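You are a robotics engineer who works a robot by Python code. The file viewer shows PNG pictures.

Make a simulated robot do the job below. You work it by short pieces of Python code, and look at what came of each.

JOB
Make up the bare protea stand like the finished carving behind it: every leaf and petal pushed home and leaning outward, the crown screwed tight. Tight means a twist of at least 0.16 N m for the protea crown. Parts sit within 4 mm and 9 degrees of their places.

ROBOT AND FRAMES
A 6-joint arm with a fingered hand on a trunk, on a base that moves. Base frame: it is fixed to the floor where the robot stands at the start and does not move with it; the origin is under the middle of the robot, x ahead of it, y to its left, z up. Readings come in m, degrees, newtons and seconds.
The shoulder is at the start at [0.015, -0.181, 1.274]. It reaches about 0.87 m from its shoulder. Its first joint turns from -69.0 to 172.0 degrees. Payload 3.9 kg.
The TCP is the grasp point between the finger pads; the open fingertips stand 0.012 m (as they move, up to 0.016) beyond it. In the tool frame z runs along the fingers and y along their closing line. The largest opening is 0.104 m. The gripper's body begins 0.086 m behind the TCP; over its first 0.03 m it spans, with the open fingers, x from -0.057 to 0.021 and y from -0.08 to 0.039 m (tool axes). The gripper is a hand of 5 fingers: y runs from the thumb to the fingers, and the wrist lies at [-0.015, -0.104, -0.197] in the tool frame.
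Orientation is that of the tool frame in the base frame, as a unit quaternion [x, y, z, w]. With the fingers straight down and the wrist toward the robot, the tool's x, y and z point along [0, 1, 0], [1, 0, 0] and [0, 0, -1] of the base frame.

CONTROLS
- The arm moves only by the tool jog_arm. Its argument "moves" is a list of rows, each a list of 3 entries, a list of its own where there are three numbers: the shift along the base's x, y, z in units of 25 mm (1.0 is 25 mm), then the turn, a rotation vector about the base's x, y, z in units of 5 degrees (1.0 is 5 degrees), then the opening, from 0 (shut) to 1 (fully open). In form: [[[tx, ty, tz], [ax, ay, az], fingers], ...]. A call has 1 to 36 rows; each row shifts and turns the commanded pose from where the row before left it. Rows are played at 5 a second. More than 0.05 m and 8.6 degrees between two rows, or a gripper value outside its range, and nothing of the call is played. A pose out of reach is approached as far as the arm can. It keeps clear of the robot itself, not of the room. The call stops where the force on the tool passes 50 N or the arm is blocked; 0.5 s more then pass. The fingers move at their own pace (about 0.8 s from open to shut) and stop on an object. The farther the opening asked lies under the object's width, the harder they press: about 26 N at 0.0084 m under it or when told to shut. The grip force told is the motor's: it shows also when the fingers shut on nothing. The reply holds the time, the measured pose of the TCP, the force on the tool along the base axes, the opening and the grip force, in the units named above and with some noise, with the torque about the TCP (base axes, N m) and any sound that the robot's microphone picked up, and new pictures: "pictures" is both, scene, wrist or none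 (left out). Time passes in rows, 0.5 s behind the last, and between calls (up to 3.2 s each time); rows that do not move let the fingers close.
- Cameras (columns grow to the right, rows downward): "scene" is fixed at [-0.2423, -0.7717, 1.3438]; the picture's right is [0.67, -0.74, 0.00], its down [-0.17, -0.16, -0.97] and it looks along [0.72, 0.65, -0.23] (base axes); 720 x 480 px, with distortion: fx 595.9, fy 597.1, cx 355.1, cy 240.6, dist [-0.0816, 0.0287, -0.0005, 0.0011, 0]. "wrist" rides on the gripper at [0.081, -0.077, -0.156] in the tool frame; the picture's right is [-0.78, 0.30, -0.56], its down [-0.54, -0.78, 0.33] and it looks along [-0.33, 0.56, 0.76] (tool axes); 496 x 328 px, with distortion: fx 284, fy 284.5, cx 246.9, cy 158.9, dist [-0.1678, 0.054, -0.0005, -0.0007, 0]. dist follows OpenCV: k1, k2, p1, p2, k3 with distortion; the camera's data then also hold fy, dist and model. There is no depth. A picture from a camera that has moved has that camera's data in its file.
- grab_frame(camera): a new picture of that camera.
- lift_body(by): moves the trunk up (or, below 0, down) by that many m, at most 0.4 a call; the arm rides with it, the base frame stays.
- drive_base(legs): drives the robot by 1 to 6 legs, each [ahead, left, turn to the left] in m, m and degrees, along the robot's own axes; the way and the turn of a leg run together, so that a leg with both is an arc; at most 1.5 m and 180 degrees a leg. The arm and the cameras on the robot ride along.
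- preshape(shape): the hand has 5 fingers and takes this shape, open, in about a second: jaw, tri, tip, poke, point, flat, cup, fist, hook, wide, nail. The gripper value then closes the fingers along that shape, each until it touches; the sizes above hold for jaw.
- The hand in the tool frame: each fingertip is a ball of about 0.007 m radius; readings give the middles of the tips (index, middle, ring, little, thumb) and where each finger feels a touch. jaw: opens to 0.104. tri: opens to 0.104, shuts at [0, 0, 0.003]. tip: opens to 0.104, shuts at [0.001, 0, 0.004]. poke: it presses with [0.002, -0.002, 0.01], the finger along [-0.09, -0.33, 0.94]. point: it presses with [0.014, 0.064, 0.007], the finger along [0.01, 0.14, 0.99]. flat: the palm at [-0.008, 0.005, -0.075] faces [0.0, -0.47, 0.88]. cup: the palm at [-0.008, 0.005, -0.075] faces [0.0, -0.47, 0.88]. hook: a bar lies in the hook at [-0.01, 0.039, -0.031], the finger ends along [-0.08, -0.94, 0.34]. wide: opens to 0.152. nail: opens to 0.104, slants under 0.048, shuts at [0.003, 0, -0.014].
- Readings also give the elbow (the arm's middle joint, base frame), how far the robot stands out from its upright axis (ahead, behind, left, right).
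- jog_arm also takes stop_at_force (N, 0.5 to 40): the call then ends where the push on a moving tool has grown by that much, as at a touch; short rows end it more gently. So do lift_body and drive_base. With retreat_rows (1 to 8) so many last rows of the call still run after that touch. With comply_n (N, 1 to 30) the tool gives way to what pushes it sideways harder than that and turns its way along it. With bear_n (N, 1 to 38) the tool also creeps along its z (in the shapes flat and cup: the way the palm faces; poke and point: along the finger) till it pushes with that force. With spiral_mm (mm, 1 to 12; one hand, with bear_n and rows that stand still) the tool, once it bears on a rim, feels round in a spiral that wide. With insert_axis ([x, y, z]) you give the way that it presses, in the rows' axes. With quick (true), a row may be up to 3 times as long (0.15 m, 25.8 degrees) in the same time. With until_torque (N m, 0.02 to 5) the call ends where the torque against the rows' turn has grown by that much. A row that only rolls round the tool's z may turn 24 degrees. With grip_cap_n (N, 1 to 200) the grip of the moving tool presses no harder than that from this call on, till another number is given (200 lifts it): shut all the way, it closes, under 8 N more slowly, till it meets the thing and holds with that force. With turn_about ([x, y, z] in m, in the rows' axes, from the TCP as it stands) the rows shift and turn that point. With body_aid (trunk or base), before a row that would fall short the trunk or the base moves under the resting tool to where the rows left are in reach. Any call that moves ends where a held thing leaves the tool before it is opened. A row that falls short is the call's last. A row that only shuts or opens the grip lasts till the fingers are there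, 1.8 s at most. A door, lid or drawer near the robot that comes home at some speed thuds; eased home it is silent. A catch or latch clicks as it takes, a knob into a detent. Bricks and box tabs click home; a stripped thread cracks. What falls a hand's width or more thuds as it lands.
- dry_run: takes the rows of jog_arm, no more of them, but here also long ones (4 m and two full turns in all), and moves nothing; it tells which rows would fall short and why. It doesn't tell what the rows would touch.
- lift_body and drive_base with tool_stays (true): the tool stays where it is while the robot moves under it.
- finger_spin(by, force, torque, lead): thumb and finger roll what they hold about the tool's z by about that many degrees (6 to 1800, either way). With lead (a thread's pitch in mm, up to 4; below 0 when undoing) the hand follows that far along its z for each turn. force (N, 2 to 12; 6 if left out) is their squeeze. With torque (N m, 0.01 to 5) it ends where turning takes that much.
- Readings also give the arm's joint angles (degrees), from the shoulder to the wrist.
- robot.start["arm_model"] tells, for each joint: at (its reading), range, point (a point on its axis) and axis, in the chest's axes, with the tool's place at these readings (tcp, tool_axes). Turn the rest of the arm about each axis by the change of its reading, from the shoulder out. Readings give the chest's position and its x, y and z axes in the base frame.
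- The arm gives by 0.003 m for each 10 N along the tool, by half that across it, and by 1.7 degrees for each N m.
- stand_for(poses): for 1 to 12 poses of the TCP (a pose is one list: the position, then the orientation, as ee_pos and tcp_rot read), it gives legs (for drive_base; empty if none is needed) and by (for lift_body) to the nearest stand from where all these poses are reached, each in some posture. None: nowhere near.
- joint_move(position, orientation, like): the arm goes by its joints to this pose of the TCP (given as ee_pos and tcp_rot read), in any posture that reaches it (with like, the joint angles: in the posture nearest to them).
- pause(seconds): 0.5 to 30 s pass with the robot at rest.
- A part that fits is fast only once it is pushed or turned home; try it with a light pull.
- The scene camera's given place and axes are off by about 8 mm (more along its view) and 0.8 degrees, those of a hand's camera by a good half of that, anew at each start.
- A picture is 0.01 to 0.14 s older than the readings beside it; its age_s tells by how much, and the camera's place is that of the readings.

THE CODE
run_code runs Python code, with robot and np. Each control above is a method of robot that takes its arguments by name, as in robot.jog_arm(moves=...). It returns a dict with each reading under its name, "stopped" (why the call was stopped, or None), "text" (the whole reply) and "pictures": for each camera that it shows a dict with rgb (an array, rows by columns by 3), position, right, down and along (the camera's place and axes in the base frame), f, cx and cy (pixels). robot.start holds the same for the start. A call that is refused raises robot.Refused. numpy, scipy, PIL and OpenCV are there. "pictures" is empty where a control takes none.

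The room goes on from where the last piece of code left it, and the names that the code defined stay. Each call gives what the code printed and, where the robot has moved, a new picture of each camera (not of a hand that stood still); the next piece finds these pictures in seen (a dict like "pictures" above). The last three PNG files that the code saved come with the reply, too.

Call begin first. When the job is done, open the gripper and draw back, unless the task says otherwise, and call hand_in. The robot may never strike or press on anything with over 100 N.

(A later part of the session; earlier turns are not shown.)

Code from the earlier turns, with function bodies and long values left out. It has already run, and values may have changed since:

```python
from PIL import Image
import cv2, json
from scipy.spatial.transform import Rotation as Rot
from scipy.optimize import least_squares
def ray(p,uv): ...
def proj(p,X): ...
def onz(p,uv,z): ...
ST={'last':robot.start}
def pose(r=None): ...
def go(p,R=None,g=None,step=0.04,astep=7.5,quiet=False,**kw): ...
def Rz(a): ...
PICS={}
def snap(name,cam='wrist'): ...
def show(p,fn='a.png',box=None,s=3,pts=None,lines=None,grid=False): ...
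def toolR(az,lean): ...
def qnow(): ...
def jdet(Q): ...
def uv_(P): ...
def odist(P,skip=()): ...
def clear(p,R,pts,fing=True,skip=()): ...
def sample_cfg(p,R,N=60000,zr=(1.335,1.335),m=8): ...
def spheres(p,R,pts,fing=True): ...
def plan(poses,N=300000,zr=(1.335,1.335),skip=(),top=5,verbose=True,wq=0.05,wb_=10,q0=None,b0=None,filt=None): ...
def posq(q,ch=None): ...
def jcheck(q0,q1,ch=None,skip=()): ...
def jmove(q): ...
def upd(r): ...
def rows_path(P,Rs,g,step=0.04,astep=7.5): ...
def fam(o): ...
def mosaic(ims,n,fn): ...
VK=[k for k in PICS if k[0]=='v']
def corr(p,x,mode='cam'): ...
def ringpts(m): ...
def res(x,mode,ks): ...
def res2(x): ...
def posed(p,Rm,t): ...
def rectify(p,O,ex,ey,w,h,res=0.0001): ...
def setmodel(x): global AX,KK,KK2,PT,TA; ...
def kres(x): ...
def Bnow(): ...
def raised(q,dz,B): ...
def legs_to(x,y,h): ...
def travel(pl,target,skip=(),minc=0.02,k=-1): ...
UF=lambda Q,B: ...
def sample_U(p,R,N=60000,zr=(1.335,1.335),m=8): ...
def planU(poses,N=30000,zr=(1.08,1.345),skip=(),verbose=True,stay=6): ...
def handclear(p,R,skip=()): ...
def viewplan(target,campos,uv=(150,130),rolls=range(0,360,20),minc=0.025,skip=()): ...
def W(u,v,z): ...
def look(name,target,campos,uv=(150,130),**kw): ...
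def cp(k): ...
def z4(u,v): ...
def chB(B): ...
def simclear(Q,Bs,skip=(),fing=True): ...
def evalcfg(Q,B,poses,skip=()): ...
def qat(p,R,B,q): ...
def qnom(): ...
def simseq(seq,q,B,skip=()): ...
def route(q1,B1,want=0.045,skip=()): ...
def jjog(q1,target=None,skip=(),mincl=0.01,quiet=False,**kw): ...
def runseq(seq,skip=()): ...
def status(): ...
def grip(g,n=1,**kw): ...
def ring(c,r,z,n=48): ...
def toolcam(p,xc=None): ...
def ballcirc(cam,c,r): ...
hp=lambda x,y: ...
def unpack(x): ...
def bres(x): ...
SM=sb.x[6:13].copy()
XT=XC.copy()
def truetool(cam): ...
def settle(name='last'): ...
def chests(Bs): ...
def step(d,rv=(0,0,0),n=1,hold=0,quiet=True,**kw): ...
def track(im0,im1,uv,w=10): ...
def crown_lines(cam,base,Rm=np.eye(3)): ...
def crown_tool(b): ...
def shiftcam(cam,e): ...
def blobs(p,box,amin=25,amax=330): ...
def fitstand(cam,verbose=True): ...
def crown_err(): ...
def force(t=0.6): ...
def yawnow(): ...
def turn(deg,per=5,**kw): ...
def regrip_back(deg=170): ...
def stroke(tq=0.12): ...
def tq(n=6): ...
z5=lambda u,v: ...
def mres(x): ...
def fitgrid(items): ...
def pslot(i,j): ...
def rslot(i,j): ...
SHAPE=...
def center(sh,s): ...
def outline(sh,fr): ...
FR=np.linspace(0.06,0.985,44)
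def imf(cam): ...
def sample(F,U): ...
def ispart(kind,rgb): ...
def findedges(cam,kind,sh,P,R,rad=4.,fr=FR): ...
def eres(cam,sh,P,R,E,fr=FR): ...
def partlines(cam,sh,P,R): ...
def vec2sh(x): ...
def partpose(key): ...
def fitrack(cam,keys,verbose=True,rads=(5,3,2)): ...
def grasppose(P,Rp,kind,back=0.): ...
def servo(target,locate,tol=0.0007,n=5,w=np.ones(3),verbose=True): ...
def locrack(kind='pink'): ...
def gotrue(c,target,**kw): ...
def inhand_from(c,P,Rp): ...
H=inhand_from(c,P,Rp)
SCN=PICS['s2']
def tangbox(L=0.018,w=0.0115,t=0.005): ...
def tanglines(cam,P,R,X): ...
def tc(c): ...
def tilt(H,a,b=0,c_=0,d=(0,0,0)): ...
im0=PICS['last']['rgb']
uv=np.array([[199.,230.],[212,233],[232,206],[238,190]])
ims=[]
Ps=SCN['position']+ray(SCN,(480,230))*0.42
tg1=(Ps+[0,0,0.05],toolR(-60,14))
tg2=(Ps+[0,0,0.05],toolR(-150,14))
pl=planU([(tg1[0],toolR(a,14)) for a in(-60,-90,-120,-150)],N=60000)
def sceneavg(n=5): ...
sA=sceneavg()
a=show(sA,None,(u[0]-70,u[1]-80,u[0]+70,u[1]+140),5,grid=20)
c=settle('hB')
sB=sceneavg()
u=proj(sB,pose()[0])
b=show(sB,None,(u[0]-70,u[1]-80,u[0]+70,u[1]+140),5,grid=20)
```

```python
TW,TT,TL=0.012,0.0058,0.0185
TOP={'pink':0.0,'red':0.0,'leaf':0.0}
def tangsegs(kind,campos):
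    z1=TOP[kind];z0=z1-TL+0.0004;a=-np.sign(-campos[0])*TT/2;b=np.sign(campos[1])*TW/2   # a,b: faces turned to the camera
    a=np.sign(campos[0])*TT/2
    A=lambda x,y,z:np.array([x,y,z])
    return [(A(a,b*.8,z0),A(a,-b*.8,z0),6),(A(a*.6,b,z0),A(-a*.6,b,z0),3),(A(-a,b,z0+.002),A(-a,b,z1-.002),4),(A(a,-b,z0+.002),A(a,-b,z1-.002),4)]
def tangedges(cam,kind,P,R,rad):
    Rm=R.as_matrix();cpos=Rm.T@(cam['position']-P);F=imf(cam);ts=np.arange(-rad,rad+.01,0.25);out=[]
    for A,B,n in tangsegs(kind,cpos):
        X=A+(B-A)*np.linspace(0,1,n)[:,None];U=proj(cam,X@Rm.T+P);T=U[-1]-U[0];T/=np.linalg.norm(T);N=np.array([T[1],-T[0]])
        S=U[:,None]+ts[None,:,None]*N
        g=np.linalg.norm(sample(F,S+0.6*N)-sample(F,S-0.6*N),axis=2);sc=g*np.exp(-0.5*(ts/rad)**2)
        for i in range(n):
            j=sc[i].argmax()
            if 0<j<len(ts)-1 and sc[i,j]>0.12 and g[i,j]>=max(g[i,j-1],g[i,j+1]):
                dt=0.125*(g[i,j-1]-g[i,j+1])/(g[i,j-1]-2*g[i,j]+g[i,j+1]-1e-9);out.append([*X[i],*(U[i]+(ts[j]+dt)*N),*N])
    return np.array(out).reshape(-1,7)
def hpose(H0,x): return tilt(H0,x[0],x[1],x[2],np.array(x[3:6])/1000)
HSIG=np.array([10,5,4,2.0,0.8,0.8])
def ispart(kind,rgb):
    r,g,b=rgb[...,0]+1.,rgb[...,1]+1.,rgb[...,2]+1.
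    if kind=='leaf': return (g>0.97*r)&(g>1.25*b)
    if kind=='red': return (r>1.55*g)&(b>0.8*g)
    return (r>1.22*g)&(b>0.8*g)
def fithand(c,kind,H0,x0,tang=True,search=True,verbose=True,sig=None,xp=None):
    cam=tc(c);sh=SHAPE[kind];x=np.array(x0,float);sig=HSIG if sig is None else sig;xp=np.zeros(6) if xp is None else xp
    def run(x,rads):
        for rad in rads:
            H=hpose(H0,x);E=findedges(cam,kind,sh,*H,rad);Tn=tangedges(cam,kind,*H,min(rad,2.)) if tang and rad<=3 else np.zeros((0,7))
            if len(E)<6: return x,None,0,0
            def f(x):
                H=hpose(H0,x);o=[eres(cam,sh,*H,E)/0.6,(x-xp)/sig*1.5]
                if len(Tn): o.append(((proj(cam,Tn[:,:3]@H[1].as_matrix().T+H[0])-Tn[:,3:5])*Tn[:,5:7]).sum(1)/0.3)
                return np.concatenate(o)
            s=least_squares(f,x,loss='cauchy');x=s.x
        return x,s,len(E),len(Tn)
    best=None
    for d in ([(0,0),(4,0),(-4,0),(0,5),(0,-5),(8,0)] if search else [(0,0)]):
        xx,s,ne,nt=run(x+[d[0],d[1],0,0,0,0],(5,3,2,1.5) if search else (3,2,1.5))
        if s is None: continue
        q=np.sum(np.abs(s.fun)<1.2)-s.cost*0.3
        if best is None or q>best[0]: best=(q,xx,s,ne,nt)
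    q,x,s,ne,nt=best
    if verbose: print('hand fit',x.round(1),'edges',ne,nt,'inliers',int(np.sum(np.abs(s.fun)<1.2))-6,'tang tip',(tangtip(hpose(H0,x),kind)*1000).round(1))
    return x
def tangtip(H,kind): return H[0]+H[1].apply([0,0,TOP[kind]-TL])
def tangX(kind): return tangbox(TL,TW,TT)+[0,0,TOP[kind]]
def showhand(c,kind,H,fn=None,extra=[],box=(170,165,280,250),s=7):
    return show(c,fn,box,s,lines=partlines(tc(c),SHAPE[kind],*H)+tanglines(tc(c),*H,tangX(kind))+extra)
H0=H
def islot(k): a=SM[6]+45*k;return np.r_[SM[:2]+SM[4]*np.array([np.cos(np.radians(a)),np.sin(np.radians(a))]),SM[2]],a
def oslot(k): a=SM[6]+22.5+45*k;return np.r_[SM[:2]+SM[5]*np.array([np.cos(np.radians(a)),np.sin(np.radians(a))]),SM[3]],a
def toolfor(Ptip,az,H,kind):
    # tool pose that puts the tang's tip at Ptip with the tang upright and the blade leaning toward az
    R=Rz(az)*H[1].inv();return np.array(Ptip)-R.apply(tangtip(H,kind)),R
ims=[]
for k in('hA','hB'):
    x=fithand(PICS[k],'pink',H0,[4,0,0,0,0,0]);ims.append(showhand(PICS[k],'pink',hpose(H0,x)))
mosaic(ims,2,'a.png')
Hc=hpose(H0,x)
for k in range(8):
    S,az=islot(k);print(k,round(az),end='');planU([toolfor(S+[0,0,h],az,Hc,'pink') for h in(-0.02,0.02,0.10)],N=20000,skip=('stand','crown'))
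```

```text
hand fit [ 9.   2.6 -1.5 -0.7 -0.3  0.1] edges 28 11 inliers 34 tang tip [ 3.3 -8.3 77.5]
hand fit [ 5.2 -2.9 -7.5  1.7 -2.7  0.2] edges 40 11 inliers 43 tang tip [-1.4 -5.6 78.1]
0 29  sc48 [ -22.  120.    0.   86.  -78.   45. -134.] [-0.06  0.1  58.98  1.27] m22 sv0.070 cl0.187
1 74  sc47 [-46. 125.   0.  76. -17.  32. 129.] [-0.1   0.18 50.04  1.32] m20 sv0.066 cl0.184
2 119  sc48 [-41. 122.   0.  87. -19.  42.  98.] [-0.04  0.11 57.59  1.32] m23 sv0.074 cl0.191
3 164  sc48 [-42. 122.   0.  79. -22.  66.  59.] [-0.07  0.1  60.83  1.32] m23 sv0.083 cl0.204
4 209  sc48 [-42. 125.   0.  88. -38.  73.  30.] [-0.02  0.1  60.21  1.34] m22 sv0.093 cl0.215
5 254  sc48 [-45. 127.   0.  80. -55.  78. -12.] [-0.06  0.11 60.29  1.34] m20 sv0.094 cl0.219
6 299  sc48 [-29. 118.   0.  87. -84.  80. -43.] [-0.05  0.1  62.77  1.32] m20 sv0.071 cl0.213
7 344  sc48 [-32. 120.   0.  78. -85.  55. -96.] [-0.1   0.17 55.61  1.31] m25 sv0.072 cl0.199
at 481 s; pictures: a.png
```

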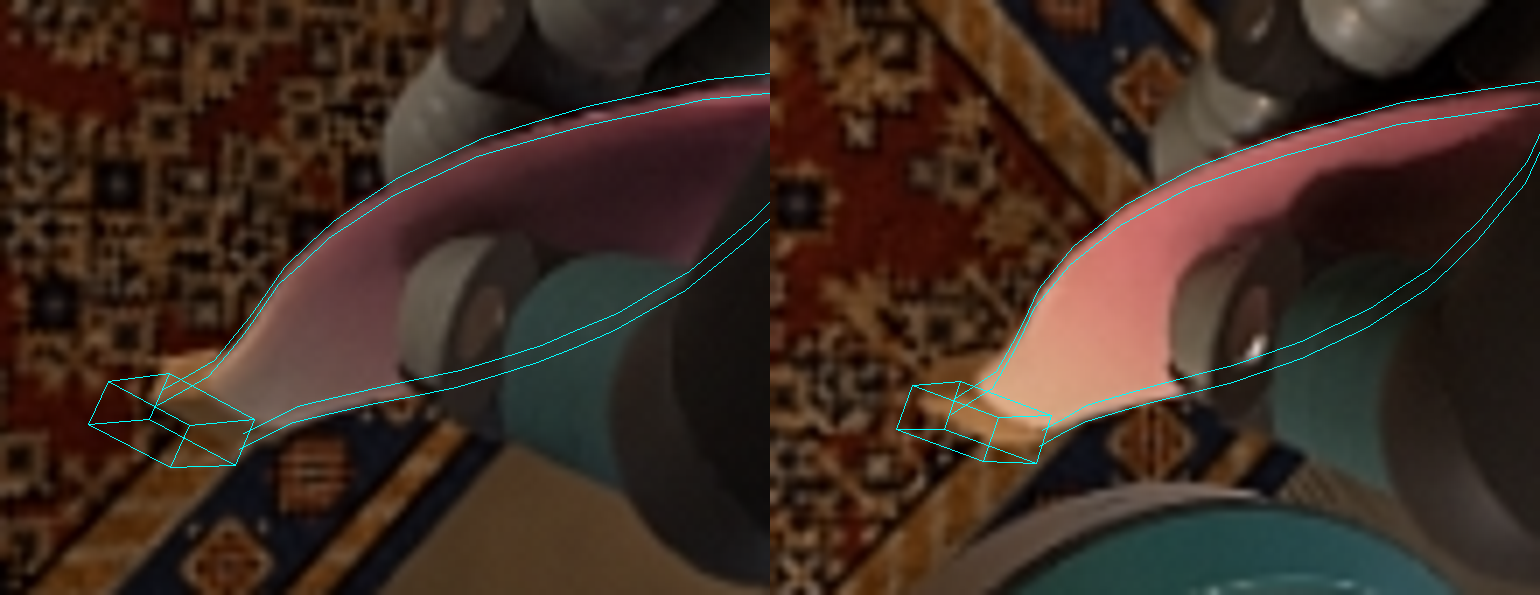

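```python
SD=dict(ry=0.050,rg=0.0735,sw=0.0125,st=0.0065,rb=0.085,zb=0.8395,rl=0.067,phl=51.5)
FILLED={}
def lslot(k): a=SD['phl']+90*k;return np.r_[SM[:2]+SD['rl']*np.array([np.cos(np.radians(a)),np.sin(np.radians(a))]),SD['zb']],a
SLOTF={'pink':islot,'red':oslot,'leaf':lslot}
def standpts(kinds=('pink','red'),nb=90):
    P=[];Nn=[];typ=[]   # point, outward direction in the plane (from material A into B), type
    a=np.linspace(0,2*np.pi,nb,endpoint=False);e=np.c_[np.cos(a),np.sin(a),0*a]
    for kd,r_,z_,t_ in(('pink',SD['ry'],SM[2],0),('red',SD['rg'],SM[3],1),('leaf',SD['rb'],SD['zb'],2)):
        if kd in kinds: P.append(np.r_[SM[:2],z_]+r_*e);Nn.append(e);typ+=[t_]*nb
    for t_,kd in enumerate(('pink','red','leaf')):
        if kd not in kinds: continue
        for k in range(4 if kd=='leaf' else 8):
            if (kd,k) in FILLED: continue
            S,az=SLOTF[kd](k);er=Rz(az).apply([1,0,0]);et=Rz(az).apply([0,1,0])
            for sg in(-1,1):
                for u in(-.3,-.1,.1,.3): P.append([S+sg*er*SD['st']/2+u*SD['sw']*et]);Nn.append([-sg*er]);typ.append(3+t_)
                for u in(-.15,.15): P.append([S+sg*et*SD['sw']/2+u*SD['st']*er]);Nn.append([-sg*et]);typ.append(3+t_)
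    return np.concatenate(P),np.concatenate(Nn),np.array(typ)
def matcol(rgb):
    r,g,b=rgb[...,0]+1.,rgb[...,1]+1.,rgb[...,2]+1.
    y=(r>1.08*g)&(r<1.55*g)&(b<0.72*g)&(g>45);gr=(r<1.12*g)&(r>0.75*g)&(b<0.72*g)&(g>20);gy=(r<1.3*g)&(r>0.95*g)&(b>0.72*g)&(b<1.02*g)&(g>30)
    return np.stack([y,gr,gy])
HMASK=np.zeros((328,496),np.uint8)
cv2.fillPoly(HMASK,[np.array([(222,185),(232,158),(255,135),(275,110),(320,88),(360,90),(496,180),(496,328),(400,328),(345,245),(300,255),(268,252),(224,225)])],1)
def standedges(cam,rad,kinds,mask=None):
    P,Nn,typ=standpts(kinds);U=proj(cam,P);T=proj(cam,P+0.001*np.cross([0,0,1.],Nn))-U;T/=np.linalg.norm(T,axis=1)[:,None]
    N=np.c_[T[:,1],-T[:,0]];N*=np.sign(((proj(cam,P+0.001*Nn)-U)*N).sum(1))[:,None]
    ts=np.arange(-rad,rad+.01,0.25);S=U[:,None]+ts[None,:,None]*N[:,None];rgb=cam['rgb'].astype(np.float32)
    A=sample(rgb,S-0.7*N[:,None]);B=sample(rgb,S+0.7*N[:,None]);A2=sample(rgb,S-1.6*N[:,None]);B2=sample(rgb,S+1.6*N[:,None])
    g=np.linalg.norm(A-B,axis=2);mc=matcol(A2)[typ%3,np.arange(len(P))]
    ok=mc&(g>0.13*np.linalg.norm(A2,axis=2))&np.where((typ>=3)[:,None],B2.sum(2)<0.8*A2.sum(2),True)&~ispart('pink',B2)
    sc=g*ok*np.exp(-0.5*(ts/rad)**2);j=sc.argmax(1);i=np.arange(len(P));jj=np.clip(j,1,len(ts)-2)
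    good=(sc[i,j]>0)&(j==jj)&(g[i,jj]>=g[i,jj-1])&(g[i,jj]>=g[i,jj+1])&(U[:,0]>4)&(U[:,1]>4)&(U[:,0]<491)&(U[:,1]<323)
    dt=0.125*(g[i,jj-1]-g[i,jj+1])/(g[i,jj-1]-2*g[i,jj]+g[i,jj+1]-1e-9);E=U+(ts[jj]+np.clip(dt,-.2,.2))[:,None]*N
    if mask is not None: good&=mask[np.clip(E[:,1],0,327).astype(int),np.clip(E[:,0],0,495).astype(int)]==0
    # hidden behind the discs or the crown
    d=cam['position']-P
    for z_,r_,from_ in((SM[2],SD['ry'],SM[2]),(SM[3],SD['rg'],SM[3]),(SM[3]-0.012,SD['rg'],SM[3]-0.012))+(((SM[2]+0.01,0.030,2),(SM[2]+0.03,0.031,2),(SM[2]+0.05,0.026,2),(SM[2]+0.065,0.017,2)) if CROWN[0] else ()):
        X=P+d*((z_-P[:,2])/d[:,2])[:,None];good&=~((P[:,2]<from_-0.003)&(np.hypot(*(X[:,:2]-SM[:2]).T)<r_+0.001))
    return P[good],E[good],N[good],typ[good],Nn[good]
CROWN=[False]
def fitstand2(cam,kinds=('pink','red'),mask=None,verbose=True,rads=(5,2.5,1.5)):
    e=np.zeros(6)
    for rad in rads:
        P,E,N,typ,Nn=standedges(shiftcam(cam,e),rad,kinds,mask);w=np.where(typ>=3,0.3,0.5)
        f=lambda e:np.r_[((proj(shiftcam(cam,e),P)-E)*N).sum(1)/w,e[:3]/0.0012,e[3:]/0.0012]
        s=least_squares(f,e,x_scale=0.001,loss='cauchy' if rad<4 else 'soft_l1');e=s.x
    r_=s.fun[:-6]*w;c=shiftcam(cam,e);c['dbg']=(P,E,N,typ,Nn,r_);c['q']=(int(np.sum(np.abs(r_)<0.5)),len(r_))
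    if verbose: print('stand fit',np.bincount(typ,minlength=6),(e[:3]*1000).round(1),np.degrees(e[3:]).round(2),'med %.2f'%np.median(np.abs(r_)))
    return c
for it in range(2):
    acc={}
    for k in VK[1:]:
        c=fitstand(cp(k),False);P,E,N,typ,Nn=standedges(c,3,('pink','red'))
        X=np.array([onz(c,u,p[2]) for u,p in zip(E,P)]);d=((X-P)*Nn).sum(1)
        er=P[:,:2]-SM[:2];er/=np.linalg.norm(er,axis=1)[:,None];rad_=np.abs((er*Nn[:,:2]).sum(1))>0.7
        for nm,m in(('ry',typ==0),('rg',typ==1),('st',(typ>=3)&rad_),('sw',(typ>=3)&~rad_)): acc.setdefault(nm,[]).extend(d[m])
    for nm,v in acc.items():
        print(nm,len(v),np.percentile(v,[25,50,75])*1000);SD[nm]+=np.median(v)*(1 if nm[0]=='r' else -2)
print(SD)
for k in VK[1:4]: fitstand(cp(k));fitstand2(cp(k))
CROWN[0]=True;fitstand(cp('c6'));c=fitstand2(cp('c6'));show(c,'a.png',(80,140,260,310),6,pts=c['dbg'][1])
```

```text
ry 511 [0.5072 0.622  0.746 ]
rg 541 [-0.2411  0.0358  0.2472]
st 776 [-0.1902 -0.0664  0.0343]
sw 426 [-0.1771 -0.0499  0.0389]
ry 593 [-0.0996  0.0069  0.1401]
rg 523 [-0.2681  0.0079  0.2122]
st 778 [-0.1218  0.0002  0.1053]
sw 428 [-0.1333 -0.0007  0.0909]
{'ry': np.float64(0.05062889749654899), 'rg': np.float64(0.07354379607044739), 'sw': np.float64(0.01260112597696851), 'st': np.float64(0.006632356867165337), 'rb': 0.085, 'zb': 0.8395, 'rl': 0.067, 'phl': 51.5}
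stand fit 16 [-0.4 -1.1  0.8] [-0.01 -0.03 -0.  ] rms px 0.08
stand fit [78 57  0 84 76  0] [-0.3 -1.   0.5] [-0.03 -0.    0.  ] med 0.10
stand fit 15 [-0.8 -0.3  0.9] [-0.01  0.    0.  ] rms px 0.05
stand fit [80 69  0 91 79  0] [-0.9 -0.2  0.7] [-0.02  0.    0.01] med 0.11
stand fit 14 [1.  0.2 0.5] [-0.01 -0.02 -0.07] rms px 0.05
stand fit [76 67  0 83 86  0] [0.9 0.2 0.2] [ 0.   -0.05 -0.03] med 0.09
stand fit 10 [ 2.8  1.3 -1.2] [ 0.04 -0.09  0.02] rms px 0.10
stand fit [52 64  0 50 60  0] [ 3.1  1.4 -2.3] [ 0.01  0.01 -0.01] med 0.12
at 481 s; pictures: a.png
```

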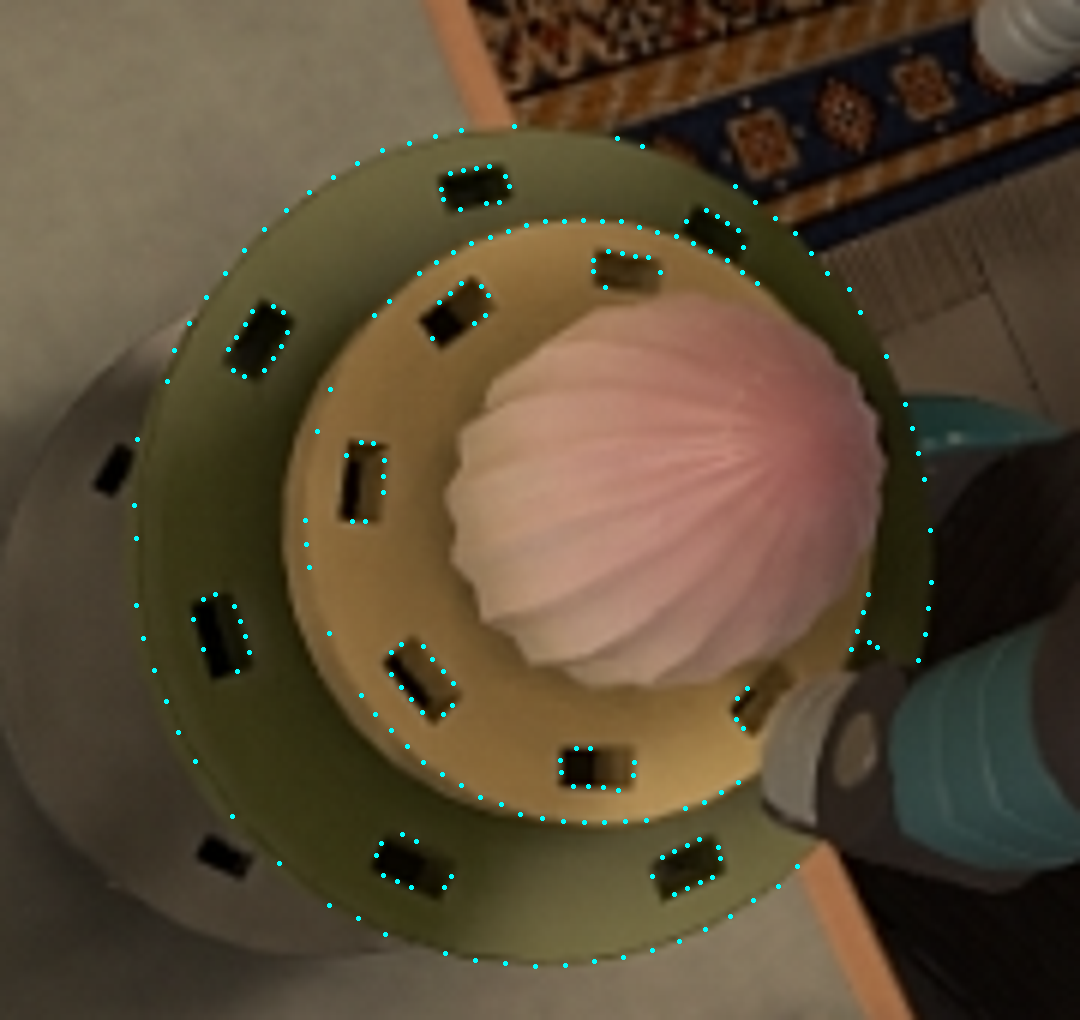

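```python
_se=standedges
def standedges(cam,rad,kinds,mask=None):
    P,Nn,typ=standpts(kinds);U=proj(cam,P);T=proj(cam,P+0.001*np.cross([0,0,1.],Nn))-U;T/=np.linalg.norm(T,axis=1)[:,None]
    N=np.c_[T[:,1],-T[:,0]];N*=np.sign(((proj(cam,P+0.001*Nn)-U)*N).sum(1))[:,None]
    ts=np.arange(-rad,rad+.01,0.25);S=U[:,None]+ts[None,:,None]*N[:,None];rgb=cam['rgb'].astype(np.float32)
    A=sample(rgb,S-0.7*N[:,None]);B=sample(rgb,S+0.7*N[:,None]);A2=sample(rgb,S-1.6*N[:,None]);B2=sample(rgb,S+1.6*N[:,None])
    g=np.linalg.norm(A-B,axis=2);mc=matcol(A2)[typ%3,np.arange(len(P))]
    ok=mc&(g>0.13*np.linalg.norm(A2,axis=2))&np.where((typ>=3)[:,None],B2.sum(2)<0.8*A2.sum(2),True)&~(ispart('pink',B2)&(B2[...,0]>60))
    sc=g*ok*np.exp(-0.5*(ts/rad)**2);j=sc.argmax(1);i=np.arange(len(P));jj=np.clip(j,1,len(ts)-2)
    good=(sc[i,j]>0)&(j==jj)&(g[i,jj]>=g[i,jj-1])&(g[i,jj]>=g[i,jj+1])&(U[:,0]>4)&(U[:,1]>4)&(U[:,0]<491)&(U[:,1]<323)
    dt=0.125*(g[i,jj-1]-g[i,jj+1])/(g[i,jj-1]-2*g[i,jj]+g[i,jj+1]-1e-9);E=U+(ts[jj]+np.clip(dt,-.2,.2))[:,None]*N
    if mask is not None: good&=mask[np.clip(E[:,1],0,327).astype(int),np.clip(E[:,0],0,495).astype(int)]==0
    d=cam['position']-P
    good&=~((typ<3)&((d*Nn).sum(1)>0.006))
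    for z_,r_,from_ in((SM[2],SD['ry'],SM[2]),(SM[3],SD['rg'],SM[3]),(SM[3]-0.012,SD['rg'],SM[3]-0.012),(SM[2]+0.01,0.030,2),(SM[2]+0.03,0.031,2),(SM[2]+0.05,0.026,2),(SM[2]+0.065,0.017,2)):
        X=P+d*((z_-P[:,2])/d[:,2])[:,None];good&=~((P[:,2]<from_-0.003)&(np.hypot(*(X[:,:2]-SM[:2]).T)<r_+0.001))
    return P[good],E[good],N[good],typ[good],Nn[good]
fitstand2(cp('c6'))
def heldmask(c,kind,H):
    m=HMASK.copy();cam=tc(c);O=outline(SHAPE[kind],np.linspace(0,1,19)).reshape(-1,3)
    for X in (O,tangX(kind)):
        cv2.fillConvexPoly(m,cv2.convexHull(proj(cam,X@H[1].as_matrix().T+H[0]).round().astype(np.int32)),1)
    return cv2.dilate(m,np.ones((5,5),np.uint8))
xh=np.array([5,0,0,-2,0,0.]);Hc=hpose(H0,xh)
S,az=islot(6)
pl=planU([toolfor(S+[0,0,h],az,Hc,'pink') for h in(-0.02,0.02,0.05,0.11)],N=40000,skip=('stand','crown'))
travel(pl,toolfor(S+[0,0,0.11],az,Hc,'pink'));go(*toolfor(S+[0,0,0.05],az,Hc,'pink'),step=0.015)
c=settle('i0');xh=fithand(c,'pink',H0,xh);Hc=hpose(H0,xh);c=fitstand2(c,mask=heldmask(c,'pink',Hc))
showhand(c,'pink',Hc,'a.png',s=10);show(c,'b.png',(80,140,300,328),6,pts=c['dbg'][1])
```

```text
stand fit [35 46  0 57 60  0] [ 3.1  1.4 -2.1] [ 0.01  0.   -0.01] med 0.10
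  sc48 [-40. 120.   0.  71. -77.  72. -61.] [-0.11  0.09 64.96  1.33] m25 sv0.075 cl0.212
route clearance 0.047 [('lift', 1.33), ('xy', [-0.11, 0.09]), ('turn', 64.96), ('lift', 1.33)]
  left over [-0.0041 -0.0024 -0.0011] 0.7
t491 p [0.5738 0.1777 1.2059] F [0.3, -0.4, 0.3] T [-0.01, -0.02, -0.01] gap 0.0 gf 8.8 J [-12.2, 116.4, 0.0, 75.7, -86.8, 94.6, -65.7] 
t493 p [0.5793 0.1773 1.1439] F [0.3, 0.1, -0.9] T [0.04, 0.03, 0.0] gap 0.0 gf 9.3 J [-18.9, 113.6, 0.0, 76.9, -88.2, 87.5, -62.2] 
hand fit [ 8.7 -0.2 -4.5  0.6 -1.1  0.2] edges 30 6 inliers 31 tang tip [ 0.8 -8.8 77.8]
stand fit [54 52  0 60 60  0] [-0.5  2.  -0.2] [0.   0.19 0.01] med 0.14
at 493 s; pictures: scene, wrist, a.png, b.png
```

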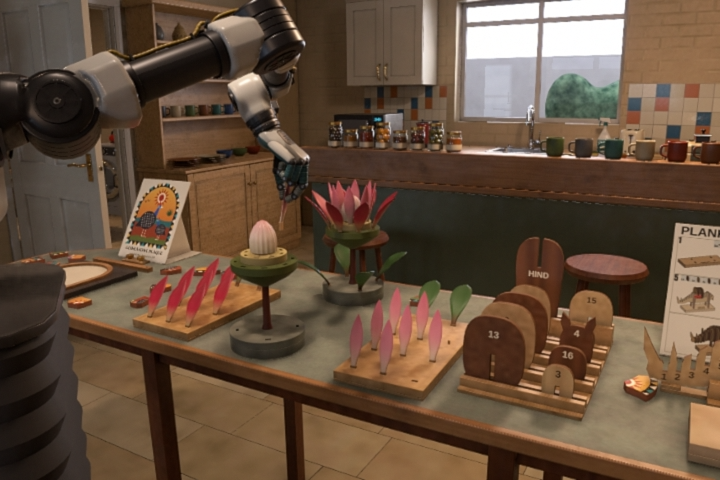

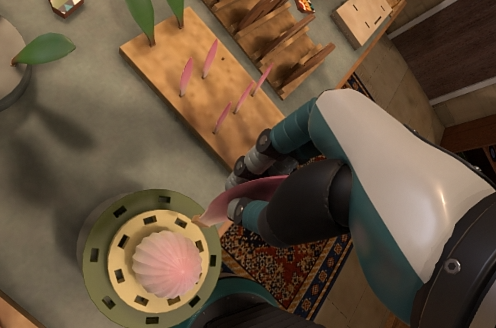

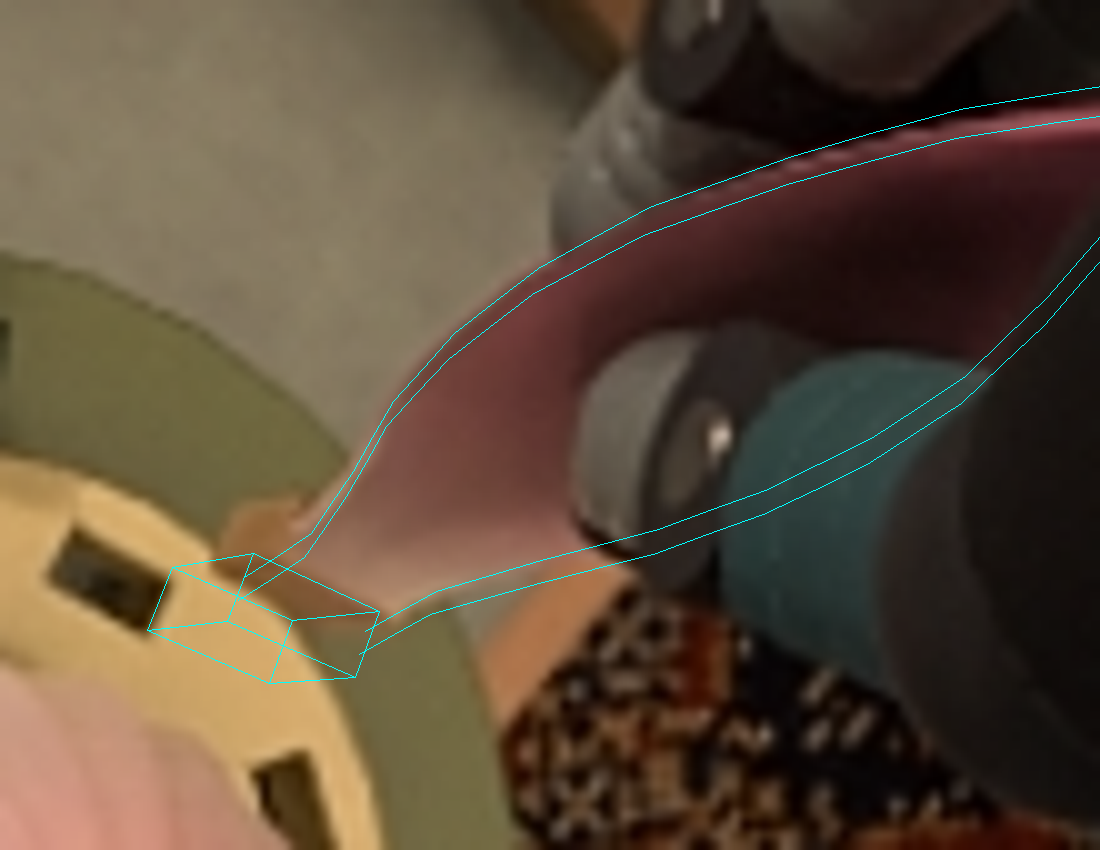

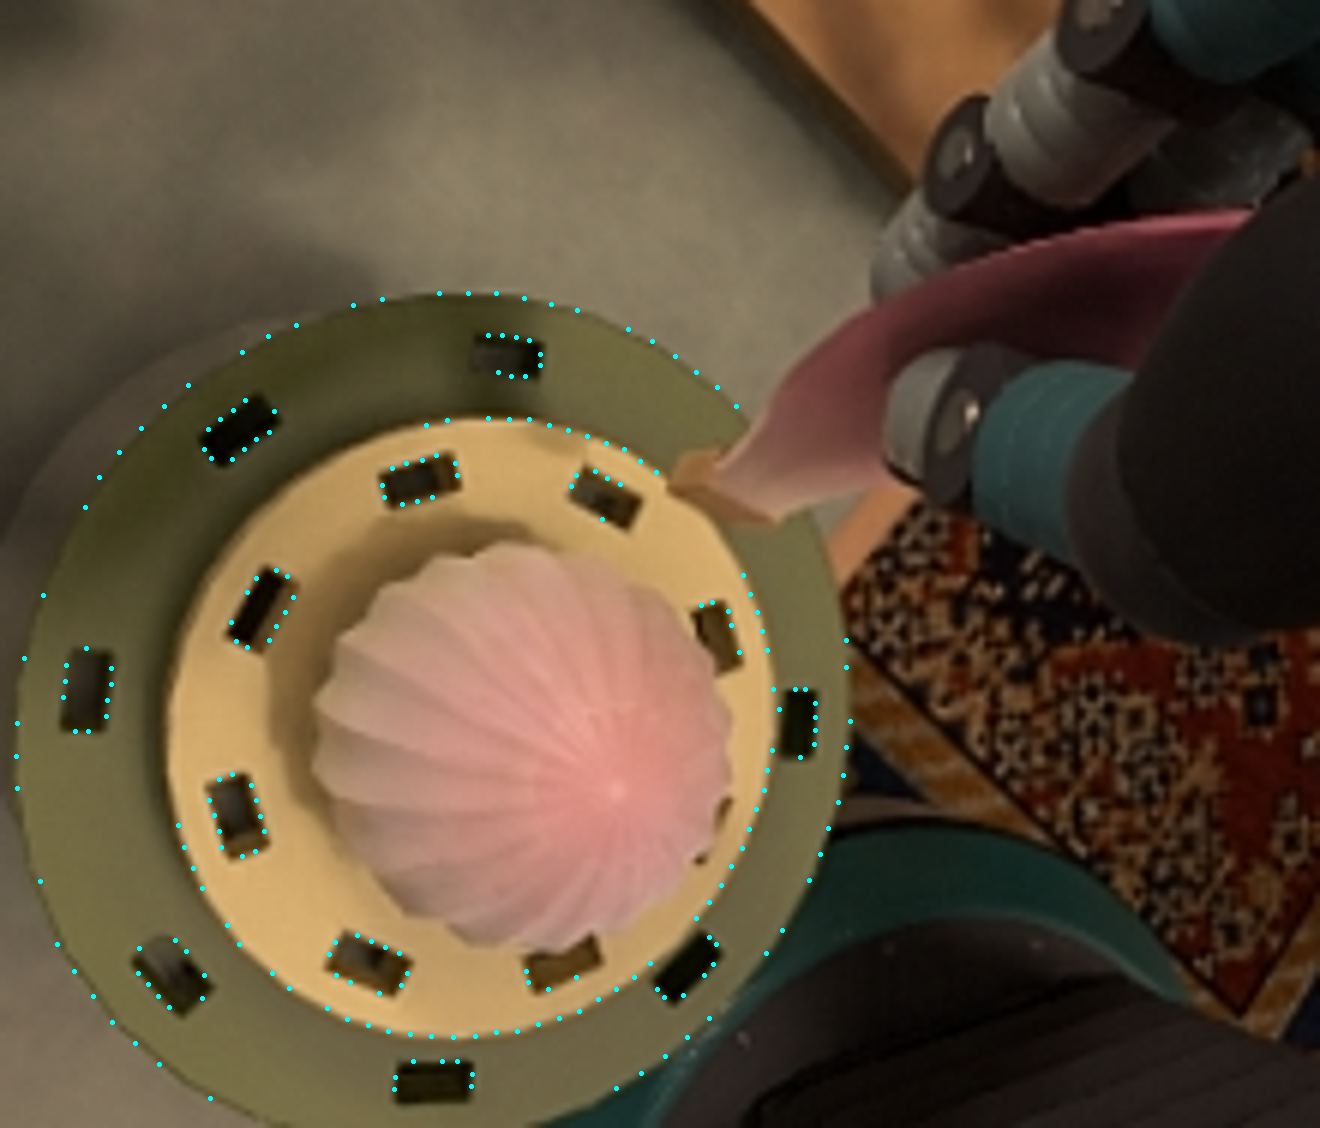

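```python
c=PICS['i0'];cam=tc(c);z10=lambda u,v:np.array([170+(u+.5)/10-.5,165+(v+.5)/10-.5])
X=np.array([[-TT/2,TW/2,-TL],[-TT/2,-TW/2,-TL],[-TT/2,-TW/2,0],[TT/2,TW/2,-TL],[TT/2,TW/2,0],[-TT/2,TW/2,0]])
U=np.array([z10(*a) for a in[(208,556),(310,630),(381,622),(232,505),(303,497),(281,547)]])
ims=[]
for sig in (np.array([10,5,4,2,.8,.8]),np.array([10,8,8,4,1.5,5])):
    x=np.array([4,0,0,-2,0,0.])
    for rad in(6,4,3):
        E=findedges(cam,'pink',SHAPE['pink'],*hpose(H0,x),rad)
        def f(x):
            H=hpose(H0,x);return np.r_[(proj(cam,X@H[1].as_matrix().T+H[0])-U).ravel()/0.3,eres(cam,SHAPE['pink'],*H,E)/1.5,x/sig]
        s=least_squares(f,x,loss='soft_l1');x=s.x
    print(x.round(1),(s.fun[:12]*.3).round(1),(s.fun[12:-6]*1.5).round(1));ims.append(showhand(c,'pink',hpose(H0,x),s=7))
ims.append(showhand(PICS['g0'],'pink',H0,s=7));mosaic(ims,2,'a.png');print(ST['last']['touch'])
```

```text
[ 5.1 -0.6  4.2 -1.2  1.2 -0. ] [-0.8  0.2  0.1 -0.1  0.5  0.7  0.1 -0.4  0.1 -0.5 -1.3  0.6] [-1.  -0.9 -0.1 -1.2  0.5  1.   0.3 -1.5  0.1  0.  -0.7 -1.5 -1.3 -1.  -0.6 -0.   0.1  0.2  0.5  0.6  0.7  1.1  1.5  1.5  1.5  1.  -0.8  1.1 -0.5 -0.9 -0.4
 -0.9 -1.2 -1.   0.4]
[ 5.1 -0.8  5.1 -3.4  3.7  6.8] [-0.5  0.2  0.1 -0.1  0.2  0.6  0.5 -0.2  0.1 -0.3 -1.2  0.5] [-1.2 -1.8 -1.  -0.6  1.5  1.3  0.9  0.3 -1.5  0.2  0.1 -0.6 -0.7 -0.5 -0.1  0.   0.1  0.4  0.6  0.5  0.7  0.7  0.9  1.7  1.6 -1.5 -0.4 -1.3 -0.2]
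[[0.0089, 0.0034, 0.0043], [-0.0079, 0.0037, 0.0042], None, None, [-0.0001, -0.0016, 0.0039]]
at 493 s; pictures: a.png
```

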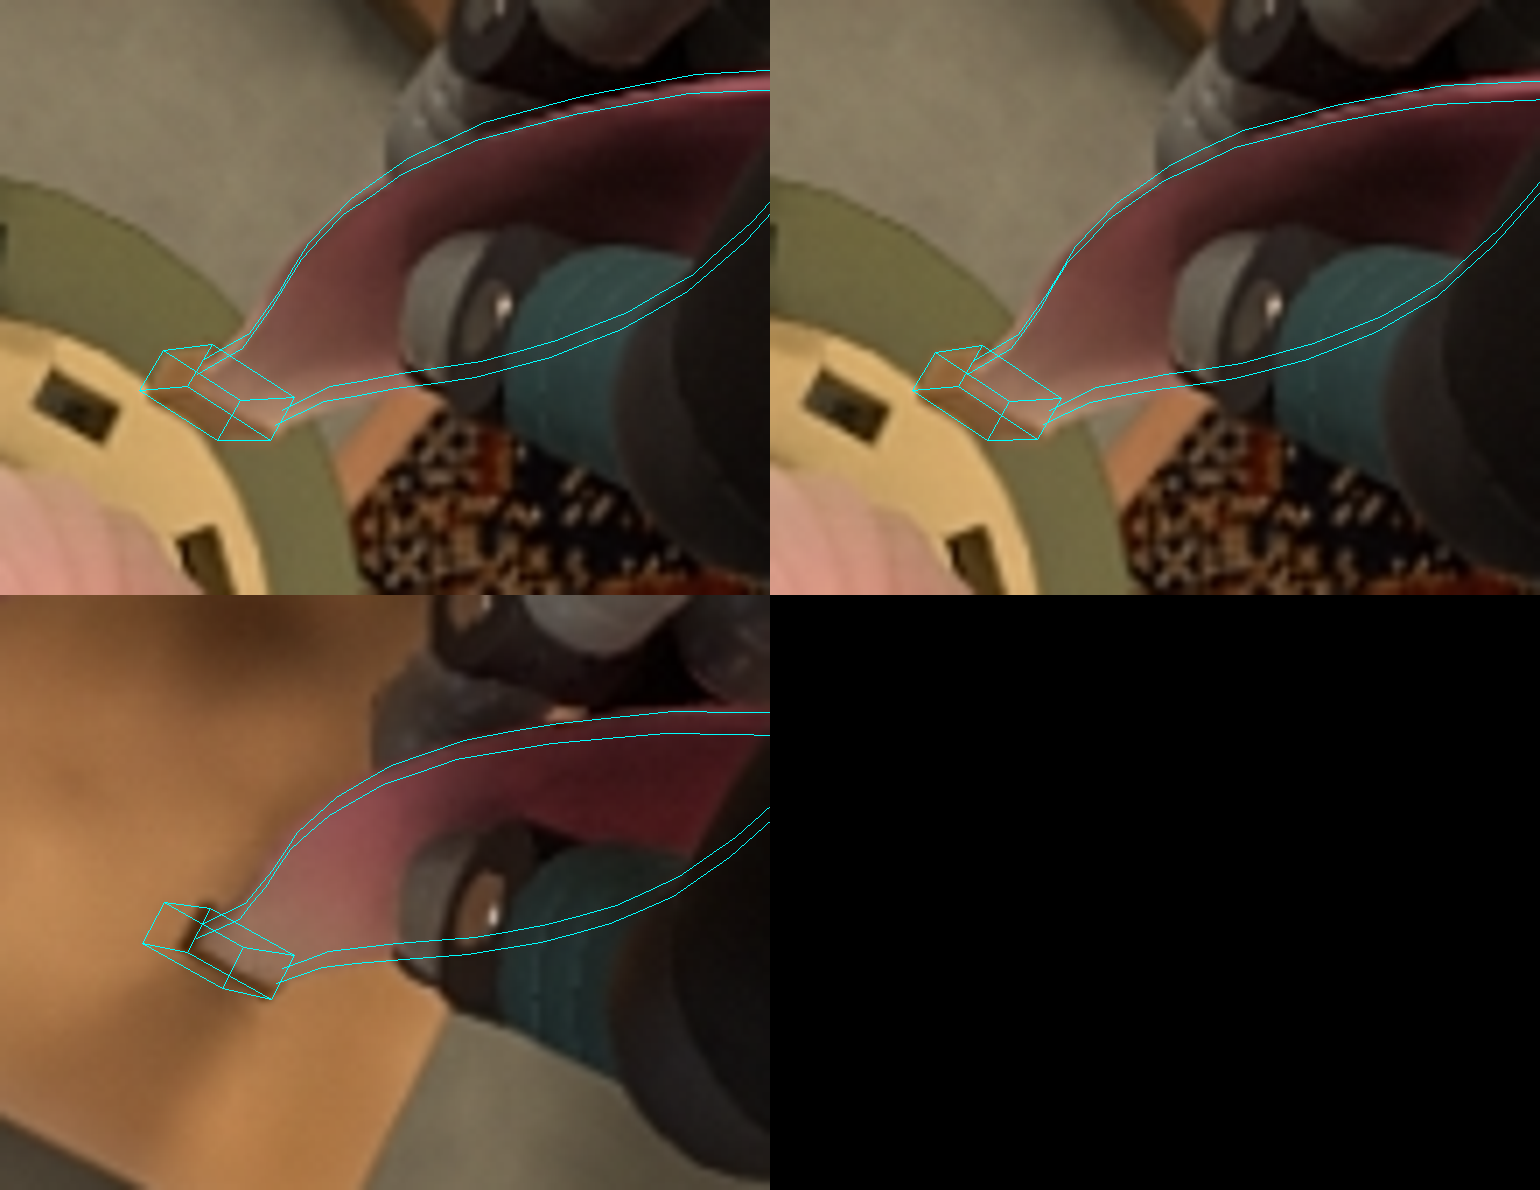

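```python
def tangness(rgb):
    r,g,b=[rgb[...,i].astype(np.float32)+1 for i in range(3)];s=lambda v:1/(1+np.exp(-np.clip(v,-20,20)))
    return s((r/g-1.33)/0.03)*s((0.70-b/g)/0.03)*s((1.85-r/g)/0.05)*s((r-45)/6)
def tangpoly(cam,kind,H):
    cp_=H[1].inv().apply(cam['position']-H[0]);a=np.sign(cp_[0])*TT/2;b=np.sign(cp_[1])*TW/2;z1=TOP[kind];z0=z1-TL
    return proj(cam,np.array([[a,-b,z1],[a,-b,z0],[a,b,z0],[-a,b,z0],[-a,b,z1],[a,b,z1]])@H[1].as_matrix().T+H[0])
def tangsearch(c,kind,H,rad=12):
    cam=tc(c);poly=tangpoly(cam,kind,H);s=4;m=rad+8;x0,y0=(poly.min(0)-m).astype(int);x1,y1=(poly.max(0)+m).astype(int)
    T=tangness(cv2.resize(c['rgb'][y0:y1,x0:x1].astype(np.float32),None,fx=s,fy=s,interpolation=cv2.INTER_CUBIC))
    M=np.zeros(T.shape,np.uint8);cv2.fillPoly(M,[(((poly-[x0,y0]+.5)*s-.5)*16).round().astype(np.int32)],1,shift=4)
    Bd=cv2.dilate(M,cv2.getStructuringElement(cv2.MORPH_ELLIPSE,(21,21)))-M;K=(M/M.sum()-Bd/Bd.sum()).astype(np.float32)[rad*s:-rad*s,rad*s:-rad*s]
    sc=cv2.matchTemplate(T.astype(np.float32),K,cv2.TM_CCORR);j,i=np.unravel_index(sc.argmax(),sc.shape)
    return np.array([i,j])/s-rad,sc.max()
BIAS={k:np.zeros((2,len(FR))) for k in SHAPE};BW={k:np.ones((2,len(FR))) for k in SHAPE}
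def fithand(c,kind,H0,x0,search=True,verbose=True,sig=None,xp=None,wb=0.8,rads=(2,1.5)):
    cam=tc(c);sh=SHAPE[kind];x=np.array(x0,float);sig=HSIG if sig is None else sig;xp=np.zeros(6) if xp is None else xp;q=0
    if search:
        for rad in(12,4):
            d,q=tangsearch(c,kind,hpose(H0,x),rad);U=tangpoly(cam,kind,hpose(H0,x)).mean(0)+d
            x=least_squares(lambda y:np.r_[(tangpoly(cam,kind,hpose(H0,y)).mean(0)-U)/0.2,(y-x)/np.array([5,3,1,1,.3,.3])],x).x
    for n_,rad in enumerate(rads):
        H=hpose(H0,x);E=findedges(cam,kind,sh,*H,4. if n_==0 else 3.);Tn=tangedges(cam,kind,*H,rad)
        a,b=E[:,0].astype(int),E[:,2].astype(int);k=BW[kind][a,b]>0;E=E[k];bi=BIAS[kind][a,b][k]
        def f(x):
            H=hpose(H0,x);o=[(x-xp)/sig*1.5]
            if len(E): o.append((eres(cam,sh,*H,E)-bi)/wb)
            if len(Tn): o.append(((proj(cam,Tn[:,:3]@H[1].as_matrix().T+H[0])-Tn[:,3:5])*Tn[:,5:7]).sum(1)/0.3)
            return np.concatenate(o)
        s=least_squares(f,x,loss='cauchy' if n_ else 'soft_l1');x=s.x
    rt=s.fun[6+len(E):]*0.3;rb=s.fun[6:6+len(E)]*wb
    HQ.update(q=q,nt=int(np.sum(np.abs(rt)<0.6)),nb=int(np.sum(np.abs(rb)<0.7)),E=E,rb=rb+bi)
    if verbose: print('hand fit',x.round(1),'q %.2f'%q,'tang %d/%d'%(HQ['nt'],len(rt)),'blade %d/%d'%(HQ['nb'],len(rb)),'tip',(tangtip(hpose(H0,x),kind)*1000).round(1))
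    return x
HQ={}
HSIG=np.array([10,5,3,2.0,0.8,0.8])
xh=fithand(PICS['i0'],'pink',H0,[4,0,0,-1,0,0],wb=2.5);E=HQ['E'];print(np.c_[E[:,0],E[:,2],HQ['rb'].round(1)].T)
ims=[showhand(PICS['i0'],'pink',hpose(H0,xh))]
for k in('hA','hB'):
    x=fithand(PICS[k],'pink',H0,[4,0,0,-1,0,0],wb=2.5);ims.append(showhand(PICS[k],'pink',hpose(H0,x)))
ims.append(Image.fromarray((tangness(PICS['i0']['rgb'][165:250,170:280])*255).astype(np.uint8)).resize((770,595)).convert('RGB'))
mosaic(ims,2,'a.png')
```

```text
hand fit [ 4.2 -2.2 -4.7  0.4  0.3 -0. ] q 0.69 tang 6/7 blade 16/38 tip [-1.7 -1.5 77.9]
[[ 0.   0.   0.   0.   0.   0.   1.   1.   1.   1.   1.   1.   1.   1.   1.   1.   1.   1.   1.   1.   1.   1.   1.   1.   1.   1.   1.   1.   1.   1.   1.
   1.   1.   1.   1.   1.   1.   1. ]
 [ 0.   5.   8.  11.  42.  43.   2.   3.   4.   5.   6.  10.  11.  12.  13.  14.  15.  17.  18.  19.  20.  21.  22.  23.  25.  26.  27.  28.  32.  34.  35.
  36.  37.  38.  39.  40.  41.  42. ]
 [-1.3 -3.5 -1.7 -3.3  1.7  0.7 -0.1  0.1 -1.6  0.1  0.1 -0.5 -0.2  0.1 -0.   0.1  0.3  0.8  0.8  0.6  0.6  0.7  1.1  0.5  1.2  1.2  1.2  1.   1.7 -1.5  0.3
  -1.2 -0.  -1.2 -1.1 -1.6 -1.2 -1.4]]
hand fit [ 4.2 -1.7  1.2 -0.6 -0.2  0. ] q 0.52 tang 11/13 blade 14/30 tip [-2.2 -2.  78. ]
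hand fit [ 4.3 -1.3  0.1 -0.6 -0.3  0.1] q 0.43 tang 12/13 blade 25/43 tip [-1.6 -2.2 78. ]
at 493 s; pictures: a.png
```

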